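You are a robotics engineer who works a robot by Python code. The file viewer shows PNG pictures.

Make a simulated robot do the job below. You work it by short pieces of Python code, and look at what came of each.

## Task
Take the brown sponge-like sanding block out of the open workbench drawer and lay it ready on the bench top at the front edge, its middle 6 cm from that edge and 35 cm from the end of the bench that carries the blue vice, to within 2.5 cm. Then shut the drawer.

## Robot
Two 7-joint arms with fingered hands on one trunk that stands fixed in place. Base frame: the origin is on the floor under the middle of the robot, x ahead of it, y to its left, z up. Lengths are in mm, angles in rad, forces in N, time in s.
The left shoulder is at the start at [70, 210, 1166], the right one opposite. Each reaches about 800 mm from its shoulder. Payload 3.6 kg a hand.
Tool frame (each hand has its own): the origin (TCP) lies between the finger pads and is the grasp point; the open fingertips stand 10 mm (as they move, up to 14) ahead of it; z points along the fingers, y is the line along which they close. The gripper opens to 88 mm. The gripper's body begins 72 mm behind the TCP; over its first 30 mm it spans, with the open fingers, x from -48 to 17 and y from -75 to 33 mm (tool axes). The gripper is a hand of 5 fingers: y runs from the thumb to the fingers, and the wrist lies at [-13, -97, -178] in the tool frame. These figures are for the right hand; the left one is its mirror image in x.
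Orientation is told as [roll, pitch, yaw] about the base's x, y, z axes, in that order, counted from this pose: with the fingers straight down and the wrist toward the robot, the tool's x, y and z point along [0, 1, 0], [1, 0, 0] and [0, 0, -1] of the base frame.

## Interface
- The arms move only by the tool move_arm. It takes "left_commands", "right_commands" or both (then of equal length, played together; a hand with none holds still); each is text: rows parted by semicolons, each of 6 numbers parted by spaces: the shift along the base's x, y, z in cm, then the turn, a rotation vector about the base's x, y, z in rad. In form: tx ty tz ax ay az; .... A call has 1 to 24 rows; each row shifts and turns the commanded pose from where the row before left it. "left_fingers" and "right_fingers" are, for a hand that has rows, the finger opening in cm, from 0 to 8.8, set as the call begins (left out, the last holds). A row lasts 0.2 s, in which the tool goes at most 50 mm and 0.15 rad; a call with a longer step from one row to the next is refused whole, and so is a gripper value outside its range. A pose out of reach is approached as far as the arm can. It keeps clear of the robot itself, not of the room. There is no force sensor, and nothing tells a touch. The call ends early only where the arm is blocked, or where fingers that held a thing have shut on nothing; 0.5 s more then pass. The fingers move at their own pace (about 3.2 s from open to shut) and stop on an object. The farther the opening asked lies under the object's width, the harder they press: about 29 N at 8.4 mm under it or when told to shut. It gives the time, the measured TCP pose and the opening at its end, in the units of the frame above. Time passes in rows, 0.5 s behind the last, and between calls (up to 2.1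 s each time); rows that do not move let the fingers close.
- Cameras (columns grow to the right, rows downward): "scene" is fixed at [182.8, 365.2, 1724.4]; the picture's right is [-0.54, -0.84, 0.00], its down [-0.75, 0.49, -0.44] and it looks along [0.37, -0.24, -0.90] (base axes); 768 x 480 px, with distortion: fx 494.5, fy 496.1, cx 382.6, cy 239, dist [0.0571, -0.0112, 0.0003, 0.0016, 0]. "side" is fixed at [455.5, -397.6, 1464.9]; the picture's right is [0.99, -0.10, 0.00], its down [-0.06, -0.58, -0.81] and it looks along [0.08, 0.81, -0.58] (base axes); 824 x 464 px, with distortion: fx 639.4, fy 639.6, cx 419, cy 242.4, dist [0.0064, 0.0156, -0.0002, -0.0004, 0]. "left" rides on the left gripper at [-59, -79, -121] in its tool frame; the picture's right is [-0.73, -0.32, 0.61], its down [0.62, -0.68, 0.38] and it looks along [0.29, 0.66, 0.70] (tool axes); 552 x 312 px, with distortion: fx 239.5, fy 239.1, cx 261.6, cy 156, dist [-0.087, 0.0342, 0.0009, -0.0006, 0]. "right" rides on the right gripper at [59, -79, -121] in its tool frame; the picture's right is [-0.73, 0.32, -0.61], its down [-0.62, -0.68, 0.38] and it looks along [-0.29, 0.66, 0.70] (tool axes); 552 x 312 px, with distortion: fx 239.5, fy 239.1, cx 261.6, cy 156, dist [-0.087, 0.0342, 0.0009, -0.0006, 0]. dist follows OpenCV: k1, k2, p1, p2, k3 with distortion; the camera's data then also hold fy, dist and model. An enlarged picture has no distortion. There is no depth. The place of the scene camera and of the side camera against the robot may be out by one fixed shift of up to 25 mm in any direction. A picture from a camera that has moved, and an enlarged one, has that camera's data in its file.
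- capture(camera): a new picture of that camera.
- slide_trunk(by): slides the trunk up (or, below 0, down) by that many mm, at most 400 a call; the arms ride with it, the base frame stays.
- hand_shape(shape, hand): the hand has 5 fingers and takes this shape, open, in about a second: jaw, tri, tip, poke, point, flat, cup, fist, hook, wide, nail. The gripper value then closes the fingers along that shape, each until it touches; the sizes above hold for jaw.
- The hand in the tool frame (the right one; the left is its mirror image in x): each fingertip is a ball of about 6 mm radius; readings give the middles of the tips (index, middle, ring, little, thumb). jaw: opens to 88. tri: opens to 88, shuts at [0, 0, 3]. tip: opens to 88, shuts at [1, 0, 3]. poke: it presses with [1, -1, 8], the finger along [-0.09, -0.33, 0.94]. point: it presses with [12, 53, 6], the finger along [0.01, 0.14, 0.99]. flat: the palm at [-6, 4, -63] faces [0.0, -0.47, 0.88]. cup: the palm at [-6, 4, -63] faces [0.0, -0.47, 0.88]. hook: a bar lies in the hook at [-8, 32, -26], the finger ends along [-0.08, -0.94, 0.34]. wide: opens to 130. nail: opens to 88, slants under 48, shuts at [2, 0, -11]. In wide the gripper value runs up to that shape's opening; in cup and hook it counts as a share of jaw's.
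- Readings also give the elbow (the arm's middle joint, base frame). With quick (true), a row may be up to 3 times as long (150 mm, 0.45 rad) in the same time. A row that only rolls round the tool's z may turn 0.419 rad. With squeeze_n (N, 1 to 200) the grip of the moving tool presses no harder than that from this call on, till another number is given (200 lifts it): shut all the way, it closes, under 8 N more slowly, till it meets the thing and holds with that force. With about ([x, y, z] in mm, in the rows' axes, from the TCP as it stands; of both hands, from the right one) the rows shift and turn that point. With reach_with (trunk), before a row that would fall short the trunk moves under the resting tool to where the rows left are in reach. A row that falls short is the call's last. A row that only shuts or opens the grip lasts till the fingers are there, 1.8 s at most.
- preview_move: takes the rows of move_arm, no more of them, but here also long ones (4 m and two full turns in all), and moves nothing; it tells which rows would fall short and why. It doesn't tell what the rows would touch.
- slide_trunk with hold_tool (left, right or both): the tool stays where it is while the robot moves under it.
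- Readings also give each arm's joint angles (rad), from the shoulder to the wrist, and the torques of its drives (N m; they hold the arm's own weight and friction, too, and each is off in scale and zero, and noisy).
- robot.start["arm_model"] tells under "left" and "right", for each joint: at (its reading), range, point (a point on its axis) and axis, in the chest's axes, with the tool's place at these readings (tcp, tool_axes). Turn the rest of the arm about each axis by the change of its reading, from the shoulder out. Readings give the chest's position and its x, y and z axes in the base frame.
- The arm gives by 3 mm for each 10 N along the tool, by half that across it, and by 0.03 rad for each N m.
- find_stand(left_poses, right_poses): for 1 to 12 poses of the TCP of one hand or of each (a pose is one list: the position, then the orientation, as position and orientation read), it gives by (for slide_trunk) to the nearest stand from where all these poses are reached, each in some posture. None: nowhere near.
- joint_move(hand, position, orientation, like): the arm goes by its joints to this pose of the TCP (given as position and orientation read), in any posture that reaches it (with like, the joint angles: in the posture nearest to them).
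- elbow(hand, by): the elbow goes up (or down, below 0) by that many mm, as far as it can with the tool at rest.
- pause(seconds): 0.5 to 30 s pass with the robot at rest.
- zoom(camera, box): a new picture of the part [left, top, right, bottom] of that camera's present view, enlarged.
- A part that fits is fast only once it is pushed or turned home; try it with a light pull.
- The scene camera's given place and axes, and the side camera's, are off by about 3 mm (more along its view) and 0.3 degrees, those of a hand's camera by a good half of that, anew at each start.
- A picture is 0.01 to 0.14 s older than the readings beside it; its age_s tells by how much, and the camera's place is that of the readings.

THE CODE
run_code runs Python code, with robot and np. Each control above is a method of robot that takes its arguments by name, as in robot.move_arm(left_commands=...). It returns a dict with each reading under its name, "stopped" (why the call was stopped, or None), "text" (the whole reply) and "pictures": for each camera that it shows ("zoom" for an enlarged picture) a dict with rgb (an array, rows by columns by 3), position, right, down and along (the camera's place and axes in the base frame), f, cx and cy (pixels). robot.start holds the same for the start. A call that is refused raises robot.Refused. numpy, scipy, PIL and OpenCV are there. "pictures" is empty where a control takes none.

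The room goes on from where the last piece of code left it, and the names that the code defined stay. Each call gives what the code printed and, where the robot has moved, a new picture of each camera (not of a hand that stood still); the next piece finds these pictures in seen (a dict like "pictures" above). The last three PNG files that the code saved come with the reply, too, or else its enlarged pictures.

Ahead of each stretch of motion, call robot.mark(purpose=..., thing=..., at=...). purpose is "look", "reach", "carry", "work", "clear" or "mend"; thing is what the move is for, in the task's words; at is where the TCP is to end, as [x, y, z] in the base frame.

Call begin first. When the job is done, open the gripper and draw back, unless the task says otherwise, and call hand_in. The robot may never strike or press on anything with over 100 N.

Request:
begin()

```text
The code runs in /workdir/runs/start0.
time_s: 0.0
left_position: [362.7, 437.9, 1076.7]
left_orientation: [0.001, 0.002, 0.0]
left_finger_gap: 87.6
left_shape: jaw
left_fingertips: [[-4.7, 48.8, 1.7], [9.0, 49.6, 2.7], [22.5, 49.4, 0.1], [35.2, 47.8, -16.1], [0.1, -50.6, 1.8]]
left_joint angles: [-1.012, 1.237, 1.477, 2.213, 1.487, -1.412, 0.311]
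left_joint torques: [2.74, 5.95, 4.52, -0.82, -0.1, 0.47, 0.05]
left_elbow: [10.9, 510.4, 1124.2]
right_position: [501.6, 23.2, 1165.5]
right_orientation: [0.0, 0.003, 0.001]
right_finger_gap: 87.8
right_shape: jaw
right_fingertips: [[4.9, 48.6, 1.0], [-9.7, 49.8, 3.2], [-23.8, 49.9, -0.3], [-36.0, 48.7, -16.1], [0.0, -50.5, 1.0]]
right_joint angles: [2.197, 0.293, -1.73, 1.71, -1.613, 1.41, -1.719]
right_joint torques: [13.65, 1.99, 5.09, -1.93, -0.58, -0.07, 0.01]
right_elbow: [316.5, -270.1, 1339.5]
trunk travel left (down, up): [-702.0, 238.0]
chest position: [1.9, 1.1, 1166.1]
chest axes: [[1.0, 0.0, -0.0019], [0.0, 1.0, -0.0015], [0.0019, 0.0015, 1.0]]
at 0 s; pictures: scene, right, left, side
```

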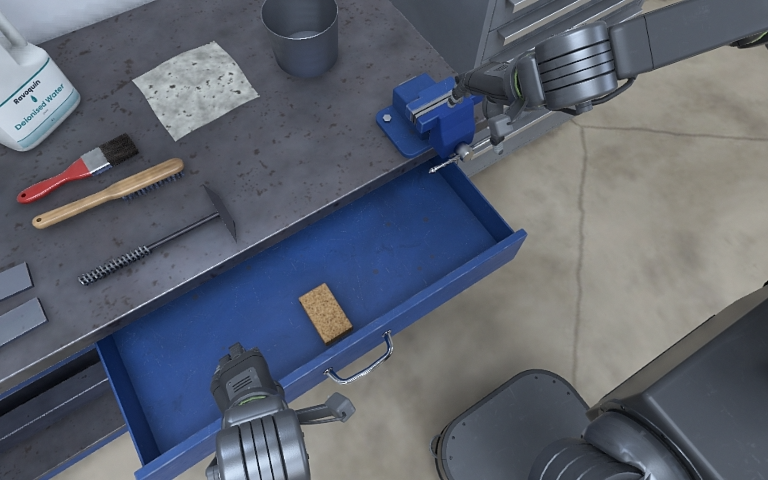

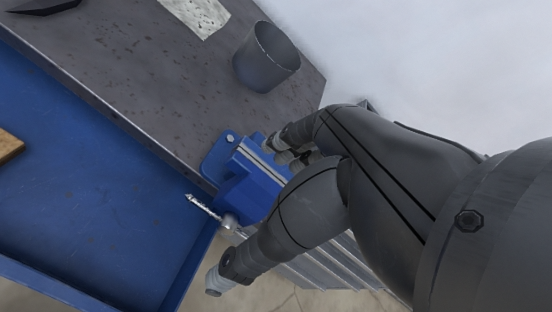

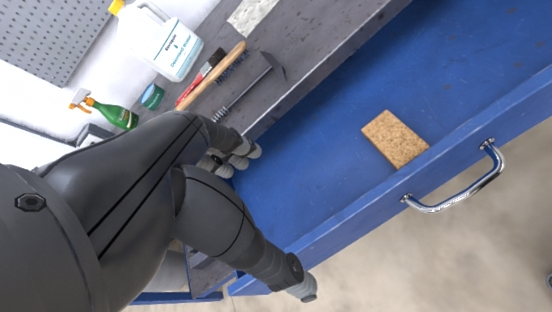

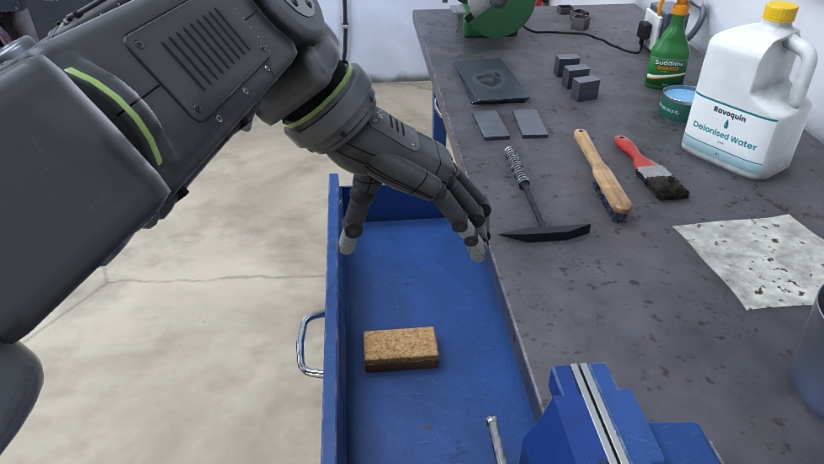

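```python
import numpy as np, cv2
from PIL import Image
S=robot.start
print(S.keys())
for k,p in S['pictures'].items():
    print(k,{a:(b if a!='rgb' else b.shape) for a,b in p.items()})
    Image.fromarray(p['rgb']).save(f'start_{k}.png')
print(S['arm_model'])
for k in ['scene','side','left']:
    im=Image.fromarray(S['pictures'][k]['rgb']); im.resize((im.width*2,im.height*2),Image.LANCZOS).save(f'big_{k}.png')
```

```text
dict_keys(['stopped', 'text', 'time_s', 'left_position', 'left_orientation', 'left_finger_gap', 'left_shape', 'left_fingertips', 'left_joint angles', 'left_joint torques', 'left_elbow', 'right_position', 'right_orientation', 'right_finger_gap', 'right_shape', 'right_fingertips', 'right_joint angles', 'right_joint torques', 'right_elbow', 'trunk travel left (down, up)', 'chest position', 'chest axes', 'pictures', 'arm_model'])
scene {'position': array([ 182.8,  365.2, 1724.4]), 'right': array([-0.544 , -0.8391,  0.    ]), 'down': array([-0.7547,  0.4893, -0.437 ]), 'along': array([ 0.3667, -0.2378, -0.8994]), 'f': 494.5, 'cx': 382.6, 'cy': 239.0, 'fy': 496.1, 'dist': array([ 0.0571, -0.0112,  0.0003,  0.0016,  0.    ]), 'model': 'radial', 'age_s': 0.086, 'rgb': (480, 768, 3)}
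right {'position': array([ 423.5,   81.8, 1287.2]), 'right': array([ 0.3241, -0.7239,  0.6089]), 'down': array([-0.6817, -0.6251, -0.3803]), 'along': array([ 0.656 , -0.2919, -0.6961]), 'f': 239.5, 'cx': 261.6, 'cy': 156.0, 'fy': 239.1, 'dist': array([-0.087 ,  0.0342,  0.0009, -0.0006,  0.    ]), 'model': 'radial', 'age_s': 0.037, 'rgb': (312, 552, 3)}
left {'position': array([ 283.1,  380.7, 1198. ]), 'right': array([-0.3239, -0.7259, -0.6067]), 'down': array([-0.6813,  0.6239, -0.3829]), 'along': array([ 0.6564,  0.2893, -0.6967]), 'f': 239.5, 'cx': 261.6, 'cy': 156.0, 'fy': 239.1, 'dist': array([-0.087 ,  0.0342,  0.0009, -0.0006,  0.    ]), 'model': 'radial', 'age_s': 0.028, 'rgb': (312, 552, 3)}
side {'position': array([ 455.5, -397.6, 1464.9]), 'right': array([ 0.9947, -0.103 ,  0.    ]), 'down': array([-0.0601, -0.5806, -0.8119]), 'along': array([ 0.0836,  0.8076, -0.5837]), 'f': 639.4, 'cx': 419.0, 'cy': 242.4, 'fy': 639.6, 'dist': array([ 0.0064,  0.0156, -0.0002, -0.0004,  0.    ]), 'model': 'radial', 'age_s': 0.091, 'rgb': (464, 824, 3)}
{'left': {'at': [-1.01159, 1.23657, 1.47655, 2.2122, 1.4865, -1.41249, 0.31119], 'range': [[-1.15192, 2.96706], [-0.40143, 2.56563], [-2.56563, 2.56563], [0.03491, 2.51327], [-2.86234, 2.86234], [-1.41372, 1.41372], [-3.00197, 3.00197]], 'point': [[67.8, 140.6, 0.5], [67.8, 208.5, 0.6], [42.2, 295.4, -15.3], [7.2, 507.9, -40.2], [94.2, 507.2, 4.2], [261.4, 447.0, 91.5], [294.6, 447.1, 47.7]], 'axis': [[0.0, -1.0, -0.0015], [0.5321, 0.0013, -0.8467], [0.2777, -0.9449, 0.1731], [0.4545, -0.0295, -0.8903], [-0.8443, 0.3043, -0.4411], [-0.2446, -0.9512, -0.188], [-0.6039, -0.0022, 0.7971]], 'slides': [False, False, False, False, False, False, False], 'tcp': [358.7, 434.9, -86.1], 'tool_axes': [[0.0005, 1.0, 0.0032], [1.0, -0.0005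, 0.0026], [0.0026, 0.0032, -1.0]]}, 'right': {'at': [2.19824, 0.29391, -1.7291, 1.71077, -1.61216, 1.41058, -1.71967], 'range': [[-1.15192, 2.96706], [-0.40143, 2.56563], [-2.56563, 2.56563], [0.03491, 2.51327], [-2.86234, 2.86234], [-1.41372, 1.41372], [-3.00197, 3.00197]], 'point': [[67.8, -144.2, 0.1], [67.8, -212.1, -0.1], [139.0, -238.8, 51.8], [314.6, -273.7, 173.9], [358.1, -187.3, 186.9], [400.2, 6.1, 179.6], [433.4, 6.2, 135.8]], 'axis': [[0.0, -1.0, -0.0015], [0.5886, 0.0013, -0.8084], [0.7738, -0.2905, 0.5629], [-0.5443, 0.1496, 0.8254], [0.213, 0.9764, -0.0365], [-0.7882, 0.1496, -0.597], [0.604, 0.0017, -0.797]], 'slides': [False, False, False, False, False, False, False], 'tcp': [497.6, 19.1, 2.1], 'tool_axes': [[0.0, 1.0, 0.0022], [1.0, 0.0, 0.0027], [0.0027, 0.0022, -1.0]]}}
at 0 s; pictures: big_scene.png, big_side.png, big_left.png
```

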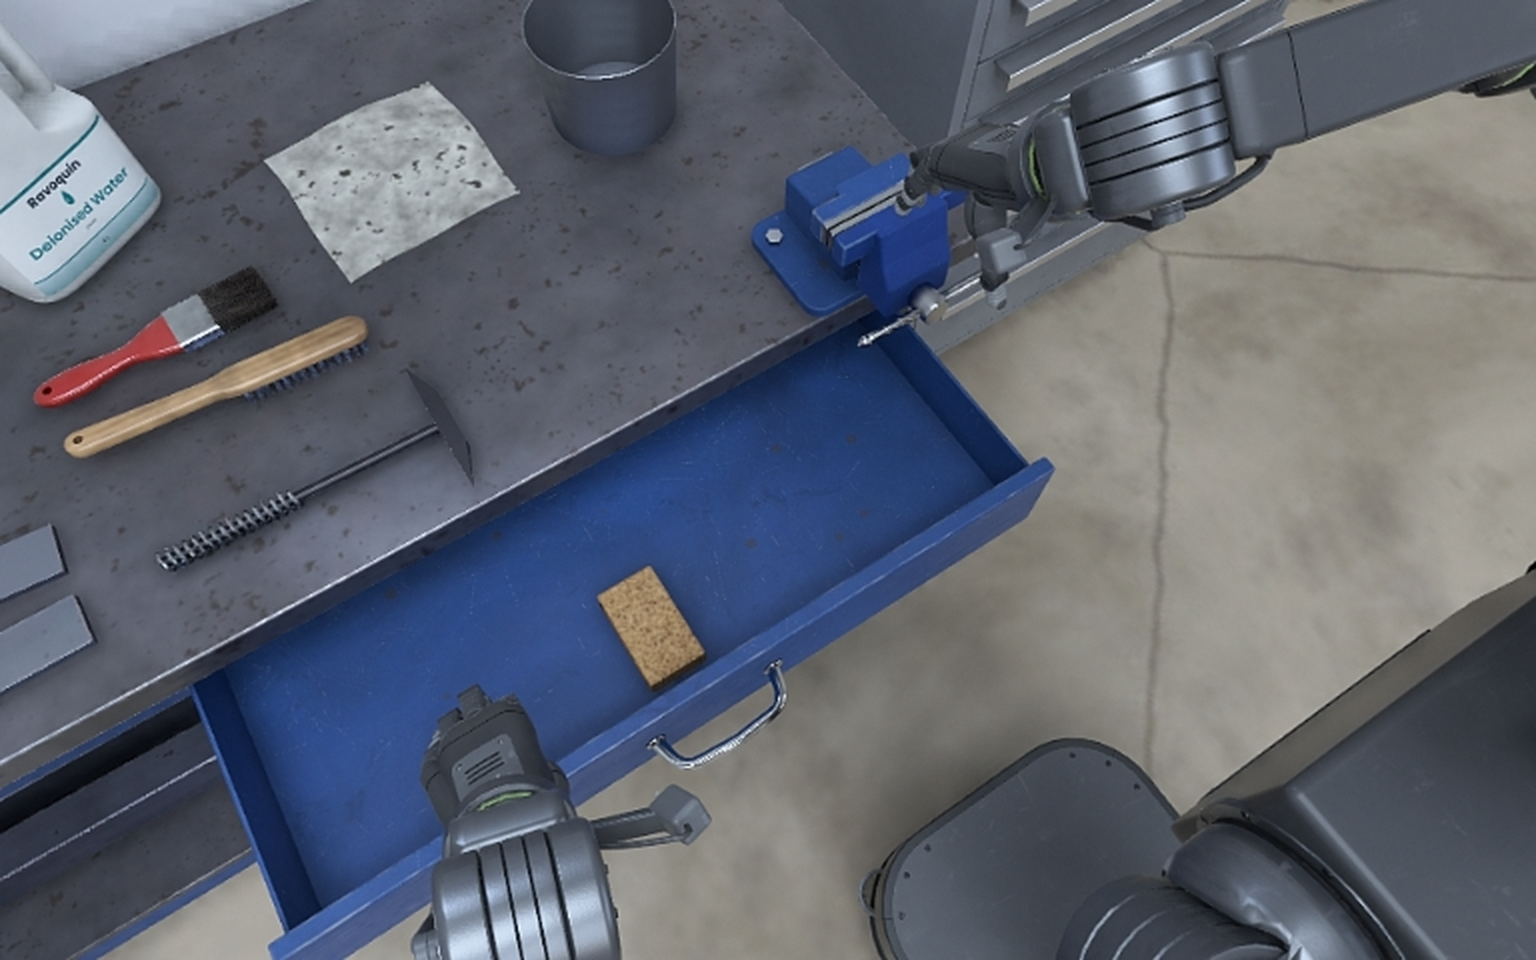

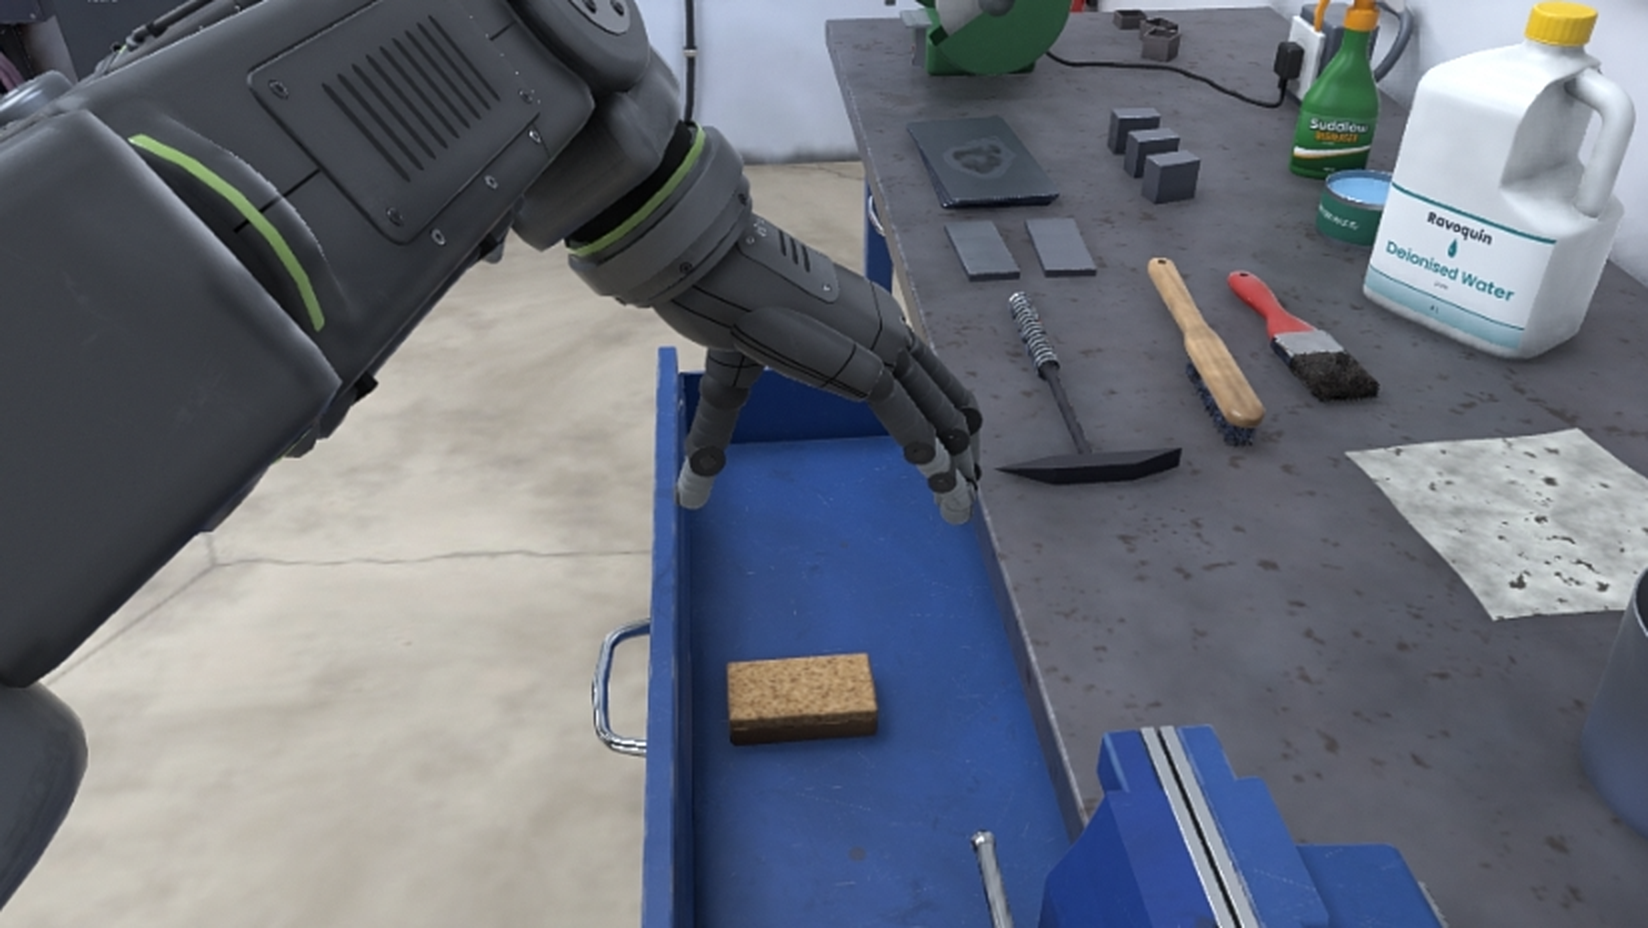

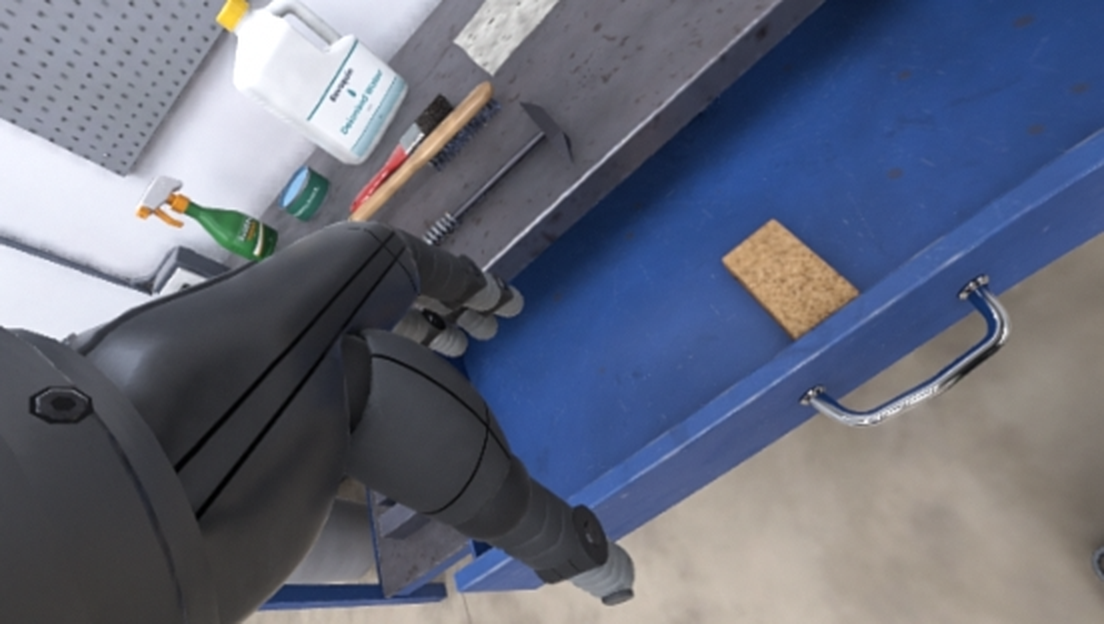

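```python
def ray(p,uv):
    K=np.array([[p['f'],0,p['cx']],[0,p.get('fy',p['f']),p['cy']],[0,0,1.]])
    d=p.get('dist',None)
    if d is None: d=np.zeros(5)
    n=cv2.undistortPoints(np.array([[uv]],float),K,np.array(d,float))[0,0]
    v=n[0]*np.array(p['right'])+n[1]*np.array(p['down'])+np.array(p['along'])
    return np.array(p['position'],float),v/np.linalg.norm(v)
def proj(p,X):
    X=np.atleast_2d(np.array(X,float))-p['position']
    c=np.stack([X@p['right'],X@p['down'],X@p['along']],1)
    K=np.array([[p['f'],0,p['cx']],[0,p.get('fy',p['f']),p['cy']],[0,0,1.]])
    d=p.get('dist',None)
    if d is None: d=np.zeros(5)
    return cv2.projectPoints(c,np.zeros(3),np.zeros(3),K,np.array(d,float))[0][:,0]
def tri(*rs):
    A=np.zeros((3,3));b=np.zeros(3)
    for o,v in rs:
        M=np.eye(3)-np.outer(v,v);A+=M;b+=M@o
    X=np.linalg.solve(A,b)
    return X,[round(float(np.linalg.norm(np.cross(X-o,v))),1) for o,v in rs]
def onz(r,z):
    o,v=r; return o+v*(z-o[2])/v[2]
Z={}
def zoom(name,cam,box):
    r=robot.zoom(camera=cam,box=box); p=r['pictures']['zoom']; Z[name]=p
    Image.fromarray(p['rgb']).save(f'z_{name}.png')
    print(name,{a:(b if a!='rgb' else b.shape) for a,b in p.items()})
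    return p
P=S['pictures']
zoom('sc_block','scene',[270,260,430,400])
zoom('si_block','side',[285,290,465,400])
zoom('le_block','left',[340,90,520,230])
```

```text
sc_block {'position': array([ 182.8,  365.2, 1724.4]), 'right': array([-0.544 , -0.8391,  0.    ]), 'down': array([-0.7547,  0.4893, -0.437 ]), 'along': array([ 0.3667, -0.2378, -0.8994]), 'f': 1712.6, 'cx': 496.5, 'cy': -72.3, 'age_s': 0.086, 'rgb': (480, 768, 3)}
si_block {'position': array([ 455.5, -397.6, 1464.9]), 'right': array([ 0.9947, -0.103 ,  0.    ]), 'down': array([-0.0601, -0.5806, -0.8119]), 'along': array([ 0.0836,  0.8076, -0.5837]), 'f': 2675.2, 'cx': 595.8, 'cy': -199.1, 'age_s': 0.091, 'rgb': (460, 824, 3)}
le_block {'position': array([ 283.1,  380.7, 1198. ]), 'right': array([-0.3239, -0.7259, -0.6067]), 'down': array([-0.6813,  0.6239, -0.3829]), 'along': array([ 0.6564,  0.2893, -0.6967]), 'f': 507.2, 'cx': -98.2, 'cy': 148.9, 'age_s': 0.028, 'rgb': (315, 552, 3)}
at 0 s; pictures: z_sc_block.png, z_si_block.png, z_le_block.png
```

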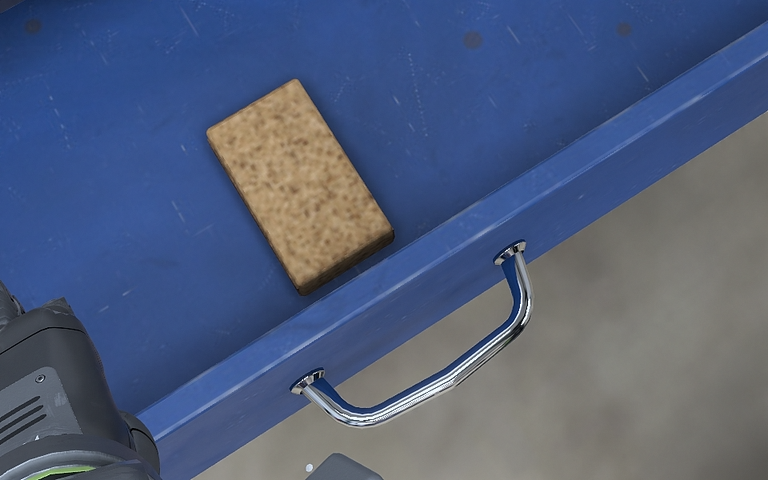

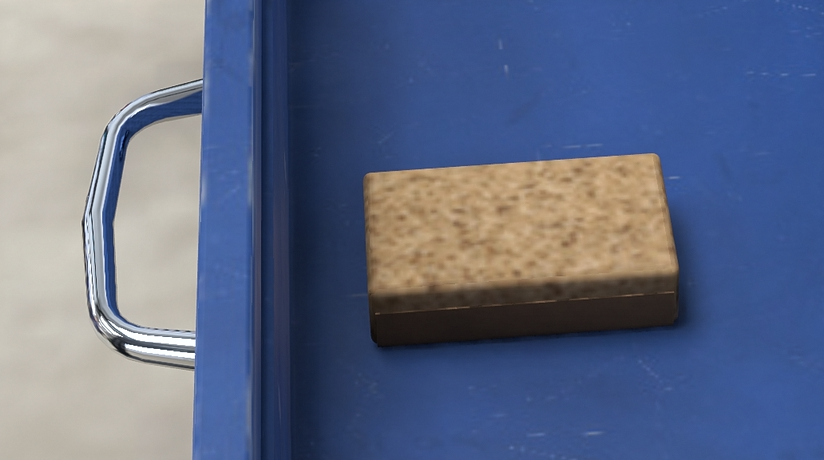

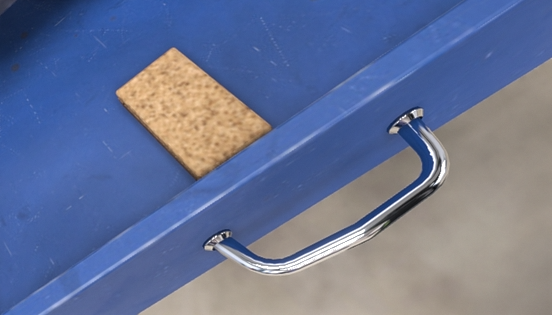

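```python
np.set_printoptions(precision=1,suppress=True)
c={'A':[(206,131),(659,153),(115,92)],'B':[(297,78),(678,274),(174,46)],'C':[(394,229),(368,294),(272,127)],'D':[(299,287),(364,173),None]}
for k,(a,b,l) in c.items():
    ra,rb=ray(Z['sc_block'],a),ray(Z['si_block'],b)
    print(k,tri(ra,rb))
    if l: 
        rl=ray(Z['le_block'],l)
        print('   ',tri(ra,rl),tri(rb,rl), proj(Z['le_block'],tri(ra,rb)[0]))
zoom('sc_vice','scene',[350,0,540,190])
zoom('ri_vice','right',[150,60,350,260])
zoom('ri_block','right',[0,0,200,200])
```

```text
A (array([552.8, 328.3, 776.2]), [1.7, 1.7])
    (array([544.1, 335.9, 798. ]), [7.2, 7.2]) (array([559. , 339. , 770.5]), [4.3, 4.3]) [[131.8  87.8]]
B (array([552.4, 267.1, 775.3]), [1.3, 1.3])
    (array([551.5, 274.5, 783.7]), [7.7, 7.7]) (array([558.8, 276.7, 770.1]), [5.0, 5.0]) [[192.9  41.9]]
C (array([442.8, 267. , 777.1]), [1.4, 1.4])
    (array([453.2, 270.2, 757. ]), [8.3, 8.3]) (array([448.8, 277.5, 770.2]), [5.4, 5.4]) [[299.2 123.2]]
D (array([443.4, 328.8, 776.5]), [1.3, 1.3])
sc_vice {'position': array([ 182.8,  365.2, 1724.4]), 'right': array([-0.5, -0.8,  0. ]), 'down': array([-0.8,  0.5, -0.4]), 'along': array([ 0.4, -0.2, -0.9]), 'f': 1270.4, 'cx': 225.1, 'cy': 604.6, 'age_s': 0.086, 'rgb': (480, 768, 3)}
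ri_vice {'position': array([ 423.5,   81.8, 1287.2]), 'right': array([ 0.3, -0.7,  0.6]), 'down': array([-0.7, -0.6, -0.4]), 'along': array([ 0.7, -0.3, -0.7]), 'f': 364.8, 'cx': 294.4, 'cy': 151.0, 'age_s': 0.037, 'rgb': (315, 552, 3)}
ri_block {'position': array([ 423.5,   81.8, 1287.2]), 'right': array([ 0.3, -0.7,  0.6]), 'down': array([-0.7, -0.6, -0.4]), 'along': array([ 0.7, -0.3, -0.7]), 'f': 356.3, 'cx': 458.5, 'cy': 245.7, 'age_s': 0.037, 'rgb': (315, 552, 3)}
at 0 s; pictures: z_sc_vice.png, z_ri_vice.png, z_ri_block.png
```

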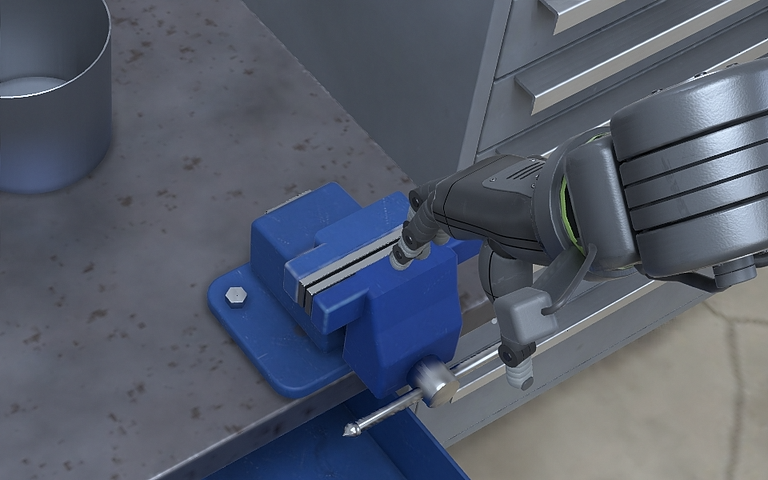

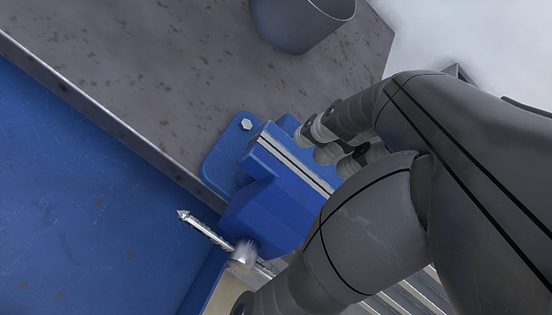

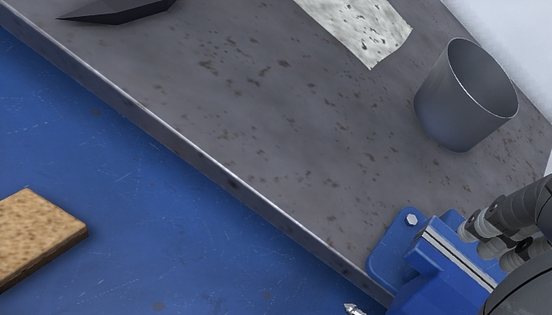

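```python
import io,contextlib
def zoom(name,cam,box):
    r=robot.zoom(camera=cam,box=box); p=r['pictures']['zoom']; Z[name]=p
    Image.fromarray(p['rgb']).save(f'z_{name}.png')
    return p
from scipy.spatial.transform import Rotation as Rot
R0=np.array([[0,1,0],[1,0,0],[0,0,-1.]]).T
def Rtool(o): return Rot.from_euler('xyz',o).as_matrix()@R0
def tips(r,h): return np.array(r[h+'_position'])+np.array(r[h+'_fingertips'])@Rtool(r[h+'_orientation']).T
def draw(p,pts,fn,scale=1,rad=3):
    im=p['rgb'].copy()
    if scale!=1: im=cv2.resize(im,None,fx=scale,fy=scale,interpolation=cv2.INTER_CUBIC)
    for u in proj(p,pts):
        cv2.circle(im,(int(round((u[0]+.5)*scale-.5)),int(round((u[1]+.5)*scale-.5))),rad,(255,0,0),1)
    Image.fromarray(im).save(fn)
p=zoom('si_f','side',[325,180,505,280]); draw(p,tips(S,'right'),'z_si_f.png'); print(proj(p,tips(S,'right')))
p=zoom('sc_f','scene',[430,70,530,170]); draw(p,tips(S,'right'),'z_sc_f.png'); print(proj(p,tips(S,'right')))
p=zoom('ri_f','right',[190,110,330,310]); draw(p,tips(S,'right'),'z_ri_f.png',2); print(proj(p,tips(S,'right')))
```

```text
[[709.8 237.3]
 [730.8 294.1]
 [747.9 325.4]
 [761.3 292.6]
 [158.7 285.2]]
[[192.2 152.3]
 [228.3 134.2]
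 [267.1 106.2]
 [309.4  54.2]
 [410.4 371.5]]
[[288.4  58.8]
 [306.4  76.7]
 [329.6  90.6]
 [367.7  96.3]
 [208.  266. ]]
at 0 s; pictures: z_si_f.png, z_sc_f.png, z_ri_f.png
```

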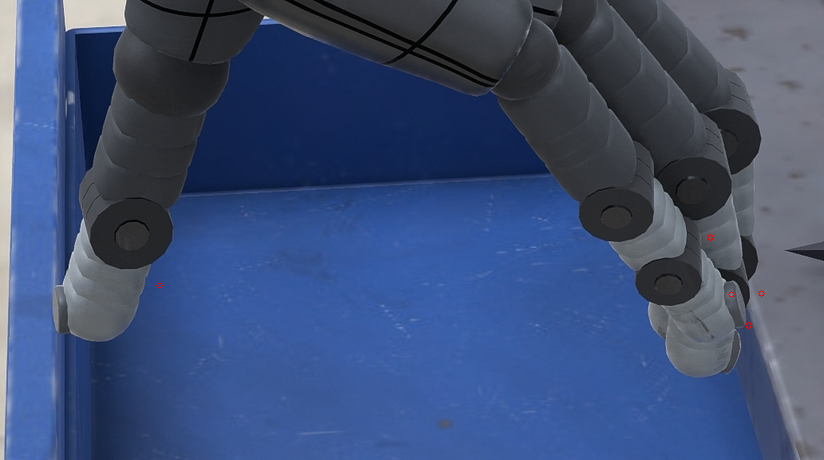

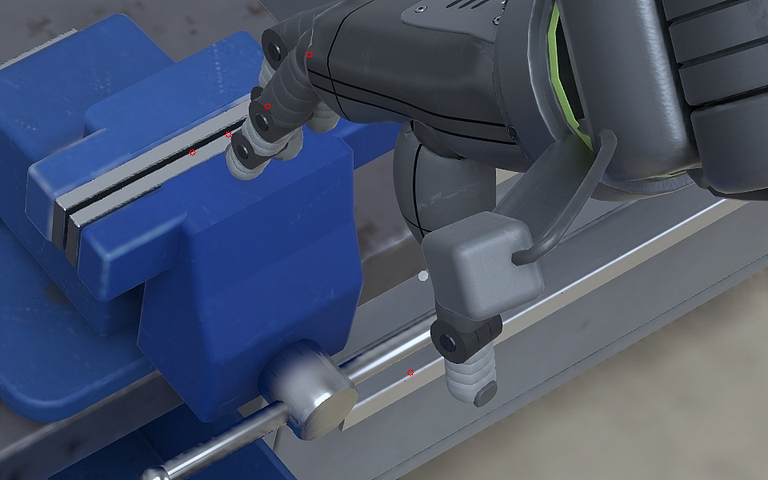

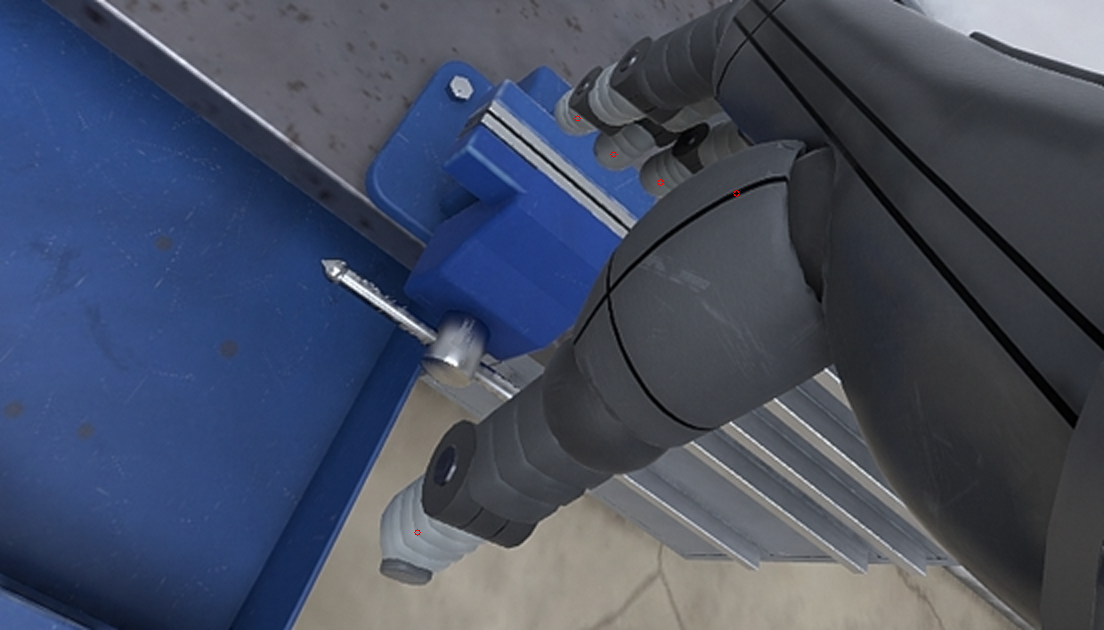

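```python
zoom('sc_b','scene',[120,30,400,270])
zoom('si_b','side',[470,190,824,400])
p=zoom('le_b','left',[200,0,380,120]); Image.fromarray(p['rgb']).resize((1104,630),Image.LANCZOS).save('z_le_b.png'); print(p['rgb'].shape)
```

```text
(315, 552, 3)
at 0 s; pictures: z_sc_b.png, z_si_b.png, z_le_b.png
```

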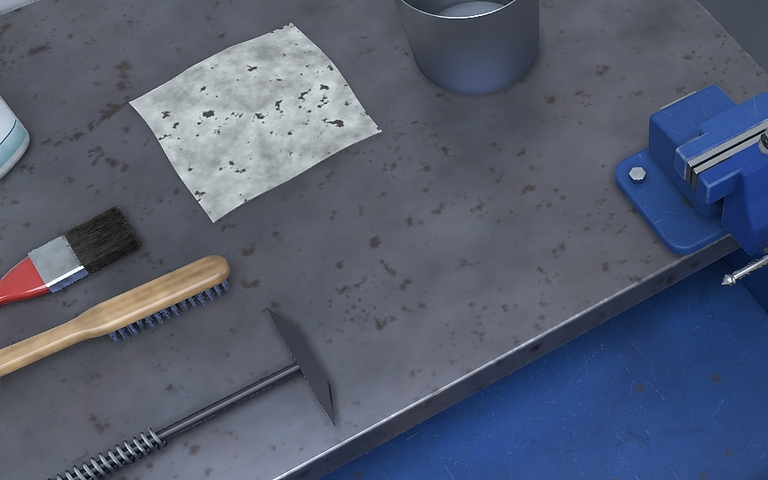

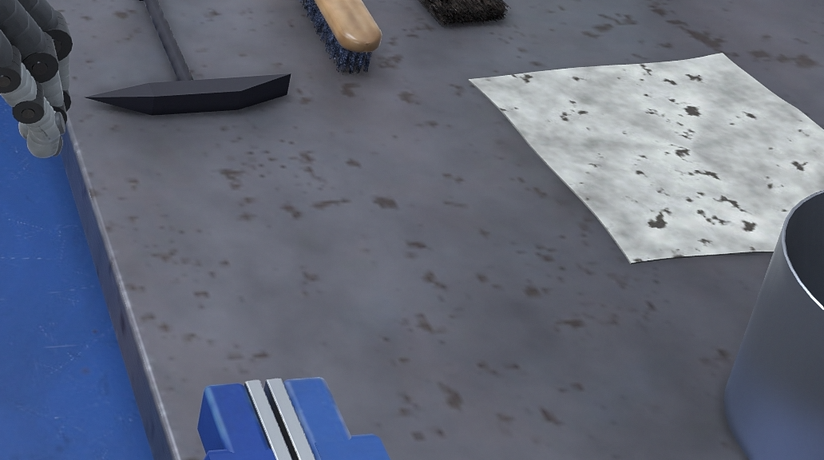

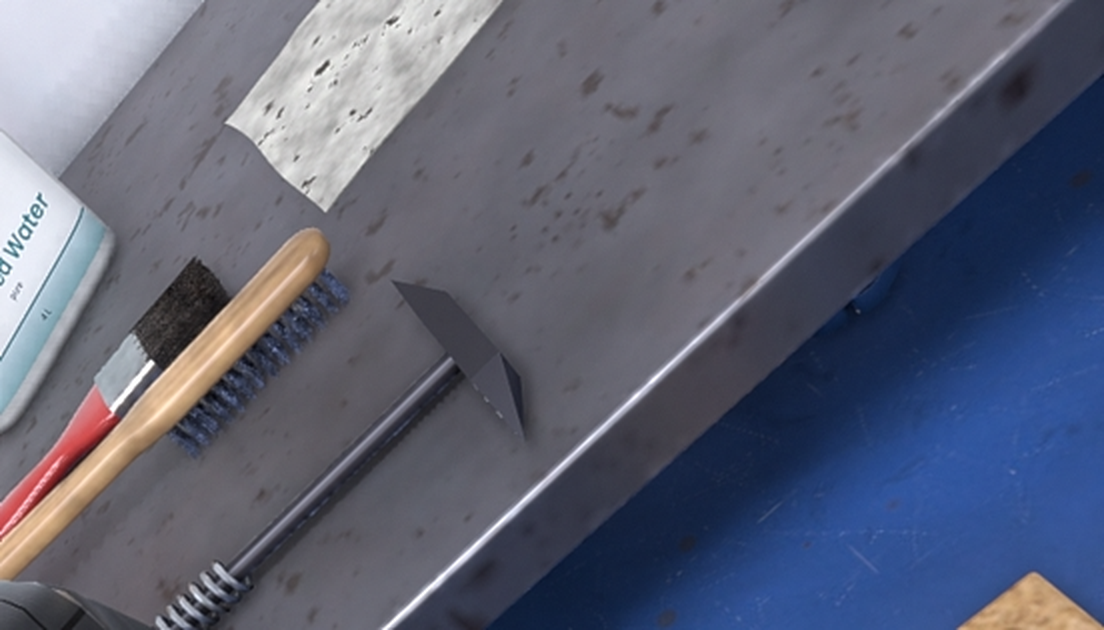

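```python
from scipy.optimize import least_squares
h=lambda u,v:((u+.5)/2-.5,(v+.5)/2-.5)
obs={'A':[('sc_block',(206,131)),('si_block',(659,153)),('le_block',(115,92)),('ri_block',(26,187))],
'B':[('sc_block',(297,78)),('si_block',(678,274)),('le_block',(174,46)),('ri_block',(87,224))],
'C':[('sc_block',(394,229)),('si_block',(368,294)),('le_block',(272,127))],
'D':[('sc_block',(299,287)),('si_block',(364,173))],
'cloth1':[('sc_b',(213,222)),('si_b',(469,79)),('le_b',h(326,212))],
'cloth2':[('sc_b',(381,131)),('si_b',(631,263)),('ri_block',(370,69))],
'cloth3':[('sc_b',(129,102)),('si_b',(722,53)),('le_b',h(225,122))],
'hamtip':[('sc_b',(335,427)),('si_b',(85,97)),('le_b',h(526,443)),('ri_block',(55,18))],
'hamtop':[('sc_b',(267,307)),('si_b',(291,74)),('le_b',h(392,280))],
'bolt':[('sc_vice',(236,295)),('ri_f',h(461,87))],
'vtip':[('sc_vice',(343,435)),('ri_f',h(321,262))],
'spot':[('sc_b',(375,242)),('si_b',(385,202)),('le_b',h(592,82))],
'hm1':[('sc_block',(307,381)),('le_block',(217,240))],
'hm2':[('sc_block',(510,252)),('le_block',(406,120))],
'fl1':[('sc_b',(640,387)),('ri_f',h(163,243)),('ri_block',(267,296))][:0]+[('sc_b',(716,378)),('ri_f',h(163,243))],
}
T=tips(S,'right')
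known=[(T[4],'si_f',(100,310)),(T[4],'sc_f',(470,385)),(T[0],'sc_f',(245,163)),(T[2],'si_f',(698,348))]
cams=['sc','si','le','ri']
def adj(p,cam,x):
    i=cams.index(cam); q=dict(p)
    d=x[3+6*i:6+6*i]; R=Rot.from_rotvec(x[6+6*i:9+6*i]).as_matrix()
    q['position']=p['position']+d+(x[:3] if i<2 else 0)
    for k in ['right','down','along']: q[k]=R@p[k]
    return q
def fit():
    names=list(obs)
    X0=np.concatenate([tri(*[ray(Z[n],u) for n,u in obs[k]])[0] for k in names])
    def res(x):
        r=[]
        for j,k in enumerate(names):
            X=x[27+3*j:30+3*j]
            for n,u in obs[k]:
                r+=list((proj(adj(Z[n],n[:2],x),X)[0]-u)/max(1.0,Z[n]['f']/1200))
        for X,n,u in known: r+=list((proj(adj(Z[n],n[:2],x),X)[0]-u)/6)
        r+=list(x[:3]/15)
        for i in range(4):
            s=1 if i<2 else .6
            r+=list(x[3+6*i:6+6*i]/(2.5*s))+list(x[6+6*i:9+6*i]/(0.004*s))
        return np.array(r)
    o=least_squares(res,np.concatenate([np.zeros(27),X0]),x_scale='jac')
    return o,{k:o.x[27+3*j:30+3*j] for j,k in enumerate(names)}
o,L=fit(); xx=o.x
print(o.cost,xx[:3]); 
for i in range(4): print(cams[i],xx[3+6*i:6+6*i],xx[6+6*i:9+6*i]*1000)
for k in L: print(k,L[k])
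print(o.fun)
```

```text
407.7033312297916 [13.3 10.  -1.5]
sc [2.  0.1 0.5] [-0.6  3.   8.8]
si [-1.6  0.2 -0.5] [-2.   0.4  2.2]
le [ 1.8 -0.  -1.3] [-0.9  1.9  3.1]
ri [-7.9 -3.7  1.4] [ 1.3 -1.  -6.3]
A [563.5 340.7 770.2]
B [563.8 278.9 769.8]
C [454.8 278.9 771.3]
D [455.1 340.1 771.5]
cloth1 [945.8 396.7 895.9]
cloth2 [961.5 198.5 895.3]
cloth3 [1145.8  411.7  895.5]
hamtip [664.5 391.1 903.6]
hamtop [810.1 391.3 913. ]
bolt [775.   -4.4 885.1]
vtip [591.7  16.  921.2]
spot [834.7 268.9 896.2]
hm1 [408.8 362.1 768.5]
hm2 [403.4 232.4 791.8]
fl1 [536.1  76.4 911.8]
[  0.8   1.7  -1.3   0.1   0.5   0.2   2.2  -3.5   1.6   1.4  -0.2  -0.1
   0.5   0.7   1.4  -3.4  -0.2   1.4   1.   -0.2   0.5  -0.7   0.5   0.5
   0.7  -0.3   0.1  -0.2  -0.1   0.1  -0.2   0.1   1.7  -0.2   0.8   0.2
  -2.8  -1.9   0.2  -1.1  -0.3  -0.2   0.5   0.9   0.3   1.   -0.6   0.6
  -0.1  -0.1   1.1  -1.5  -0.3  -0.2  -0.3   0.4  -0.1  -0.2  -0.    0.1
   0.2  -0.1   2.6   4.2   3.5  -5.4   0.6   0.3   0.3  -0.3  -0.2   0.2
   0.1  -0.   -0.1   0.    1.2   1.   -0.8  -0.6 -12.5 -12.7  -5.3  16.2
  -0.5  -0.4   1.9   0.8   2.6   0.6  -0.1   0.3   0.9   0.7  -0.1   0.8
   0.    0.2  -0.1   0.8   2.2  -0.6   0.1  -0.2  -0.5   0.1   0.6   1.2
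  -0.   -0.8  -0.4   0.8   1.3  -5.3  -2.5   0.9   0.6  -0.4  -2.6]
at 0 s; pictures: none, as the robot has not moved
```

```python
del obs['fl1']
o,L=fit(); xx=o.x
print(o.cost,xx[:3]); 
for i in range(4): print(cams[i],xx[3+6*i:6+6*i],xx[6+6*i:9+6*i]*1000)
for k in L: print(k,L[k])
print(o.fun)
zoom('sc_end','scene',[380,0,470,90])
zoom('sc_dr','scene',[420,130,560,280])
p=zoom('le_u','left',[300,30,390,90]); Image.fromarray(p['rgb']).resize((1104,630),Image.LANCZOS).save('z_le_u.png')
```

```text
4.492370799292387 [10.4  9.8 -0.2]
sc [0.  0.8 1.2] [ 0.9 -0.5  2.2]
si [ 0.3 -0.5 -1.2] [-1.7 -1.8  2.5]
le [ 0.7 -0.2  0.3] [ 0.2 -0.2 -0.9]
ri [ 0.2 -0.4 -0.5] [-0.8  0.7 -0.3]
A [564.5 340.1 771.2]
B [564.5 278.2 771. ]
C [454.5 278.6 771.7]
D [454.8 340.3 771.2]
cloth1 [944.5 393.9 899.5]
cloth2 [960.  196.8 898.8]
cloth3 [1143.3  407.9  900.3]
hamtip [664.7 389.7 905.8]
hamtop [809.3 389.2 915.8]
bolt [748.6   8.1 920.7]
vtip [581.2  23.8 944.5]
spot [833.7 266.7 899. ]
hm1 [403.3 362.8 788.8]
hm2 [401.1 233.7 797.4]
[-0.1 -0.1 -0.5  0.2 -0.1  0.   0.2 -0.3  0.4 -0.5  0.3 -0.2 -0.2  0.5
 -0.3  0.5 -0.6  0.1  0.2 -0.1  0.5 -0.   0.   0.   0.  -0.  -0.1  0.3
  0.   0.1 -0.1 -0.2 -0.1  0.1  0.1 -0.2  0.   0.4  0.1  0.   0.1 -0.4
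  0.4  0.2 -0.2  0.  -0.2  0.2 -0.2 -0.2 -0.   0.1 -0.5 -0.2 -0.3  0.3
  0.1 -0.2  0.  -0.1 -0.2  0.1  0.2  0.3  0.2 -0.4 -0.   0.   0.   0.
 -0.  -0.   0.2 -0.  -0.2  0.1  0.3  0.3 -0.2 -0.2  0.1 -0.3 -0.4 -0.4
  0.3 -0.1  0.2  0.6  0.7  0.7 -0.   0.   0.3  0.5  0.2 -0.1  0.6  0.1
 -0.2 -0.5 -0.4 -0.5  0.6  0.5 -0.1  0.2  0.1 -0.1 -0.4  0.1 -0.3 -0.3
 -0.3  0.3 -0.1]
at 0 s; pictures: z_sc_end.png, z_sc_dr.png, z_le_u.png
```

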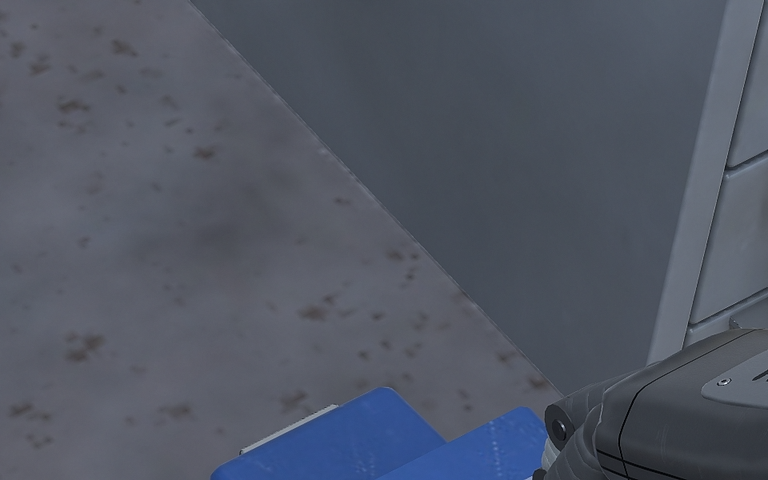

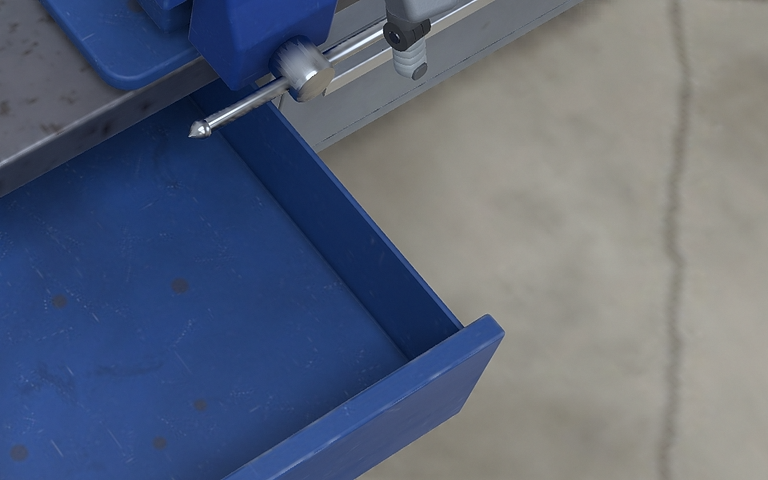

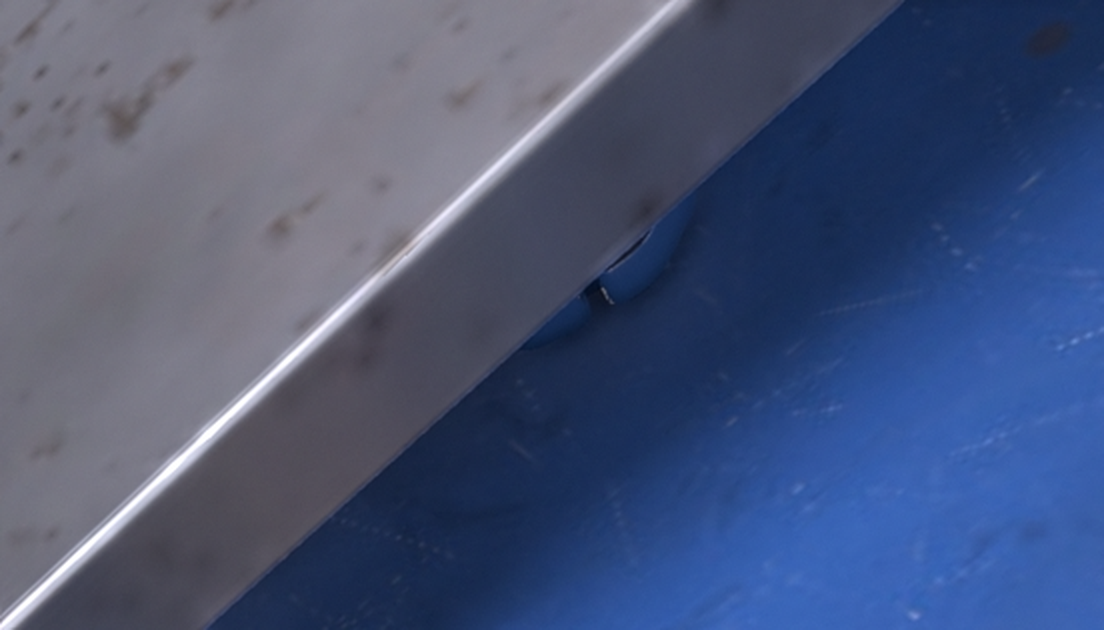

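```python
A=lambda n:adj(Z[n],n[:2],xx)
AP=lambda pics,c:adj(pics[c],c[:2],xx)
zb=898.5
print('end',[onz(ray(A('sc_end'),u),zb) for u in [(191,0),(330,150),(460,288),(560,393)]])
print('end right cam',[onz(ray(A('ri_vice'),u),zb) for u in [(396,34),(382,78)]])
print('front sc',[onz(ray(A('sc_b'),u),zb) for u in [(276,479),(500,358),(660,272)]])
print('front si',[onz(ray(A('si_b'),u),zb) for u in [(176,458),(92,190)]], [onz(ray(AP(P,'side'),u),zb) for u in [h(827,21)]])
print('front le',[onz(ray(A('le_b'),h(*u)),zb) for u in [(388,628),(1065,0)]])
print('front ri',[onz(ray(A('ri_block'),u),zb) for u in [(10,0),(300,226)]])
# block bottom
for u,ref in [((376,346),L['C']),((677,323),L['B'])]:
    o_,v=ray(A('si_block'),u); print('bottom',o_+v*(ref[1]-o_[1])/v[1])
# drawer front, left top corner
print(tri(ray(AP(P,'scene'),h(269,946)),ray(AP(P,'side'),h(676,347)),ray(AP(P,'left'),h(456,574))))
for z in [835,845,855]:
    print(z,'sc',[onz(ray(A('sc_dr'),u),z) for u in [(488,314),(505,334)]],[onz(ray(A('sc_block'),u),z) for u in [(137,414),(155,440)]],'si',[onz(ray(A('si_block'),u),z) for u in [(254,200),(200,200)]])
zoom('si_leg','side',[400,60,500,200])
zoom('sc_l','scene',[0,300,200,480])
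zoom('le_l','left',[130,200,330,312])
```

```text
end [array([1054.4, -198. ,  898.5]), array([ 944.4, -197.1,  898.5]), array([ 849.1, -197.1,  898.5]), array([ 780.1, -197.5,  898.5])]
end right cam [array([1348.3, -200.2,  898.5]), array([1135.9, -198.1,  898.5])]
front sc [array([650.7, 456.2, 898.5]), array([649.9, 227.1, 898.5]), array([648.8,  46. , 898.5])]
front si [array([649.8,  77.2, 898.5]), array([651.3, 297.6, 898.5])] [array([ 649.6, 1589.9,  898.5])]
front le [array([647.8, 477.3, 898.5]), array([648.1, 168.9, 898.5])]
front ri [array([655.6, 420.4, 898.5]), array([648.9, 107.5, 898.5])]
bottom [455.9 278.6 745. ]
bottom [564.3 278.2 745.9]
(array([420. , 694.4, 852.4]), [0.5, 0.6, 1.1])
835 sc [array([ 425.1, -107. ,  835. ]), array([ 408.4, -106.8,  835. ])] [array([425.5, 444.4, 835. ]), array([409.2, 442.7, 835. ])] si [array([419. , 263.9, 835. ]), array([401.1, 265.7, 835. ])]
845 sc [array([ 422.5, -101.5,  845. ]), array([ 406. , -101.4,  845. ])] [array([422.9, 443.6, 845. ]), array([406.8, 441.9, 845. ])] si [array([419.7, 253.5, 845. ]), array([402.1, 255.3, 845. ])]
855 sc [array([419.9, -96.1, 855. ]), array([403.6, -96. , 855. ])] [array([420.3, 442.8, 855. ]), array([404.3, 441.2, 855. ])] si [array([420.5, 243.1, 855. ]), array([403.2, 244.9, 855. ])]
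at 0 s; pictures: z_si_leg.png, z_sc_l.png, z_le_l.png
```

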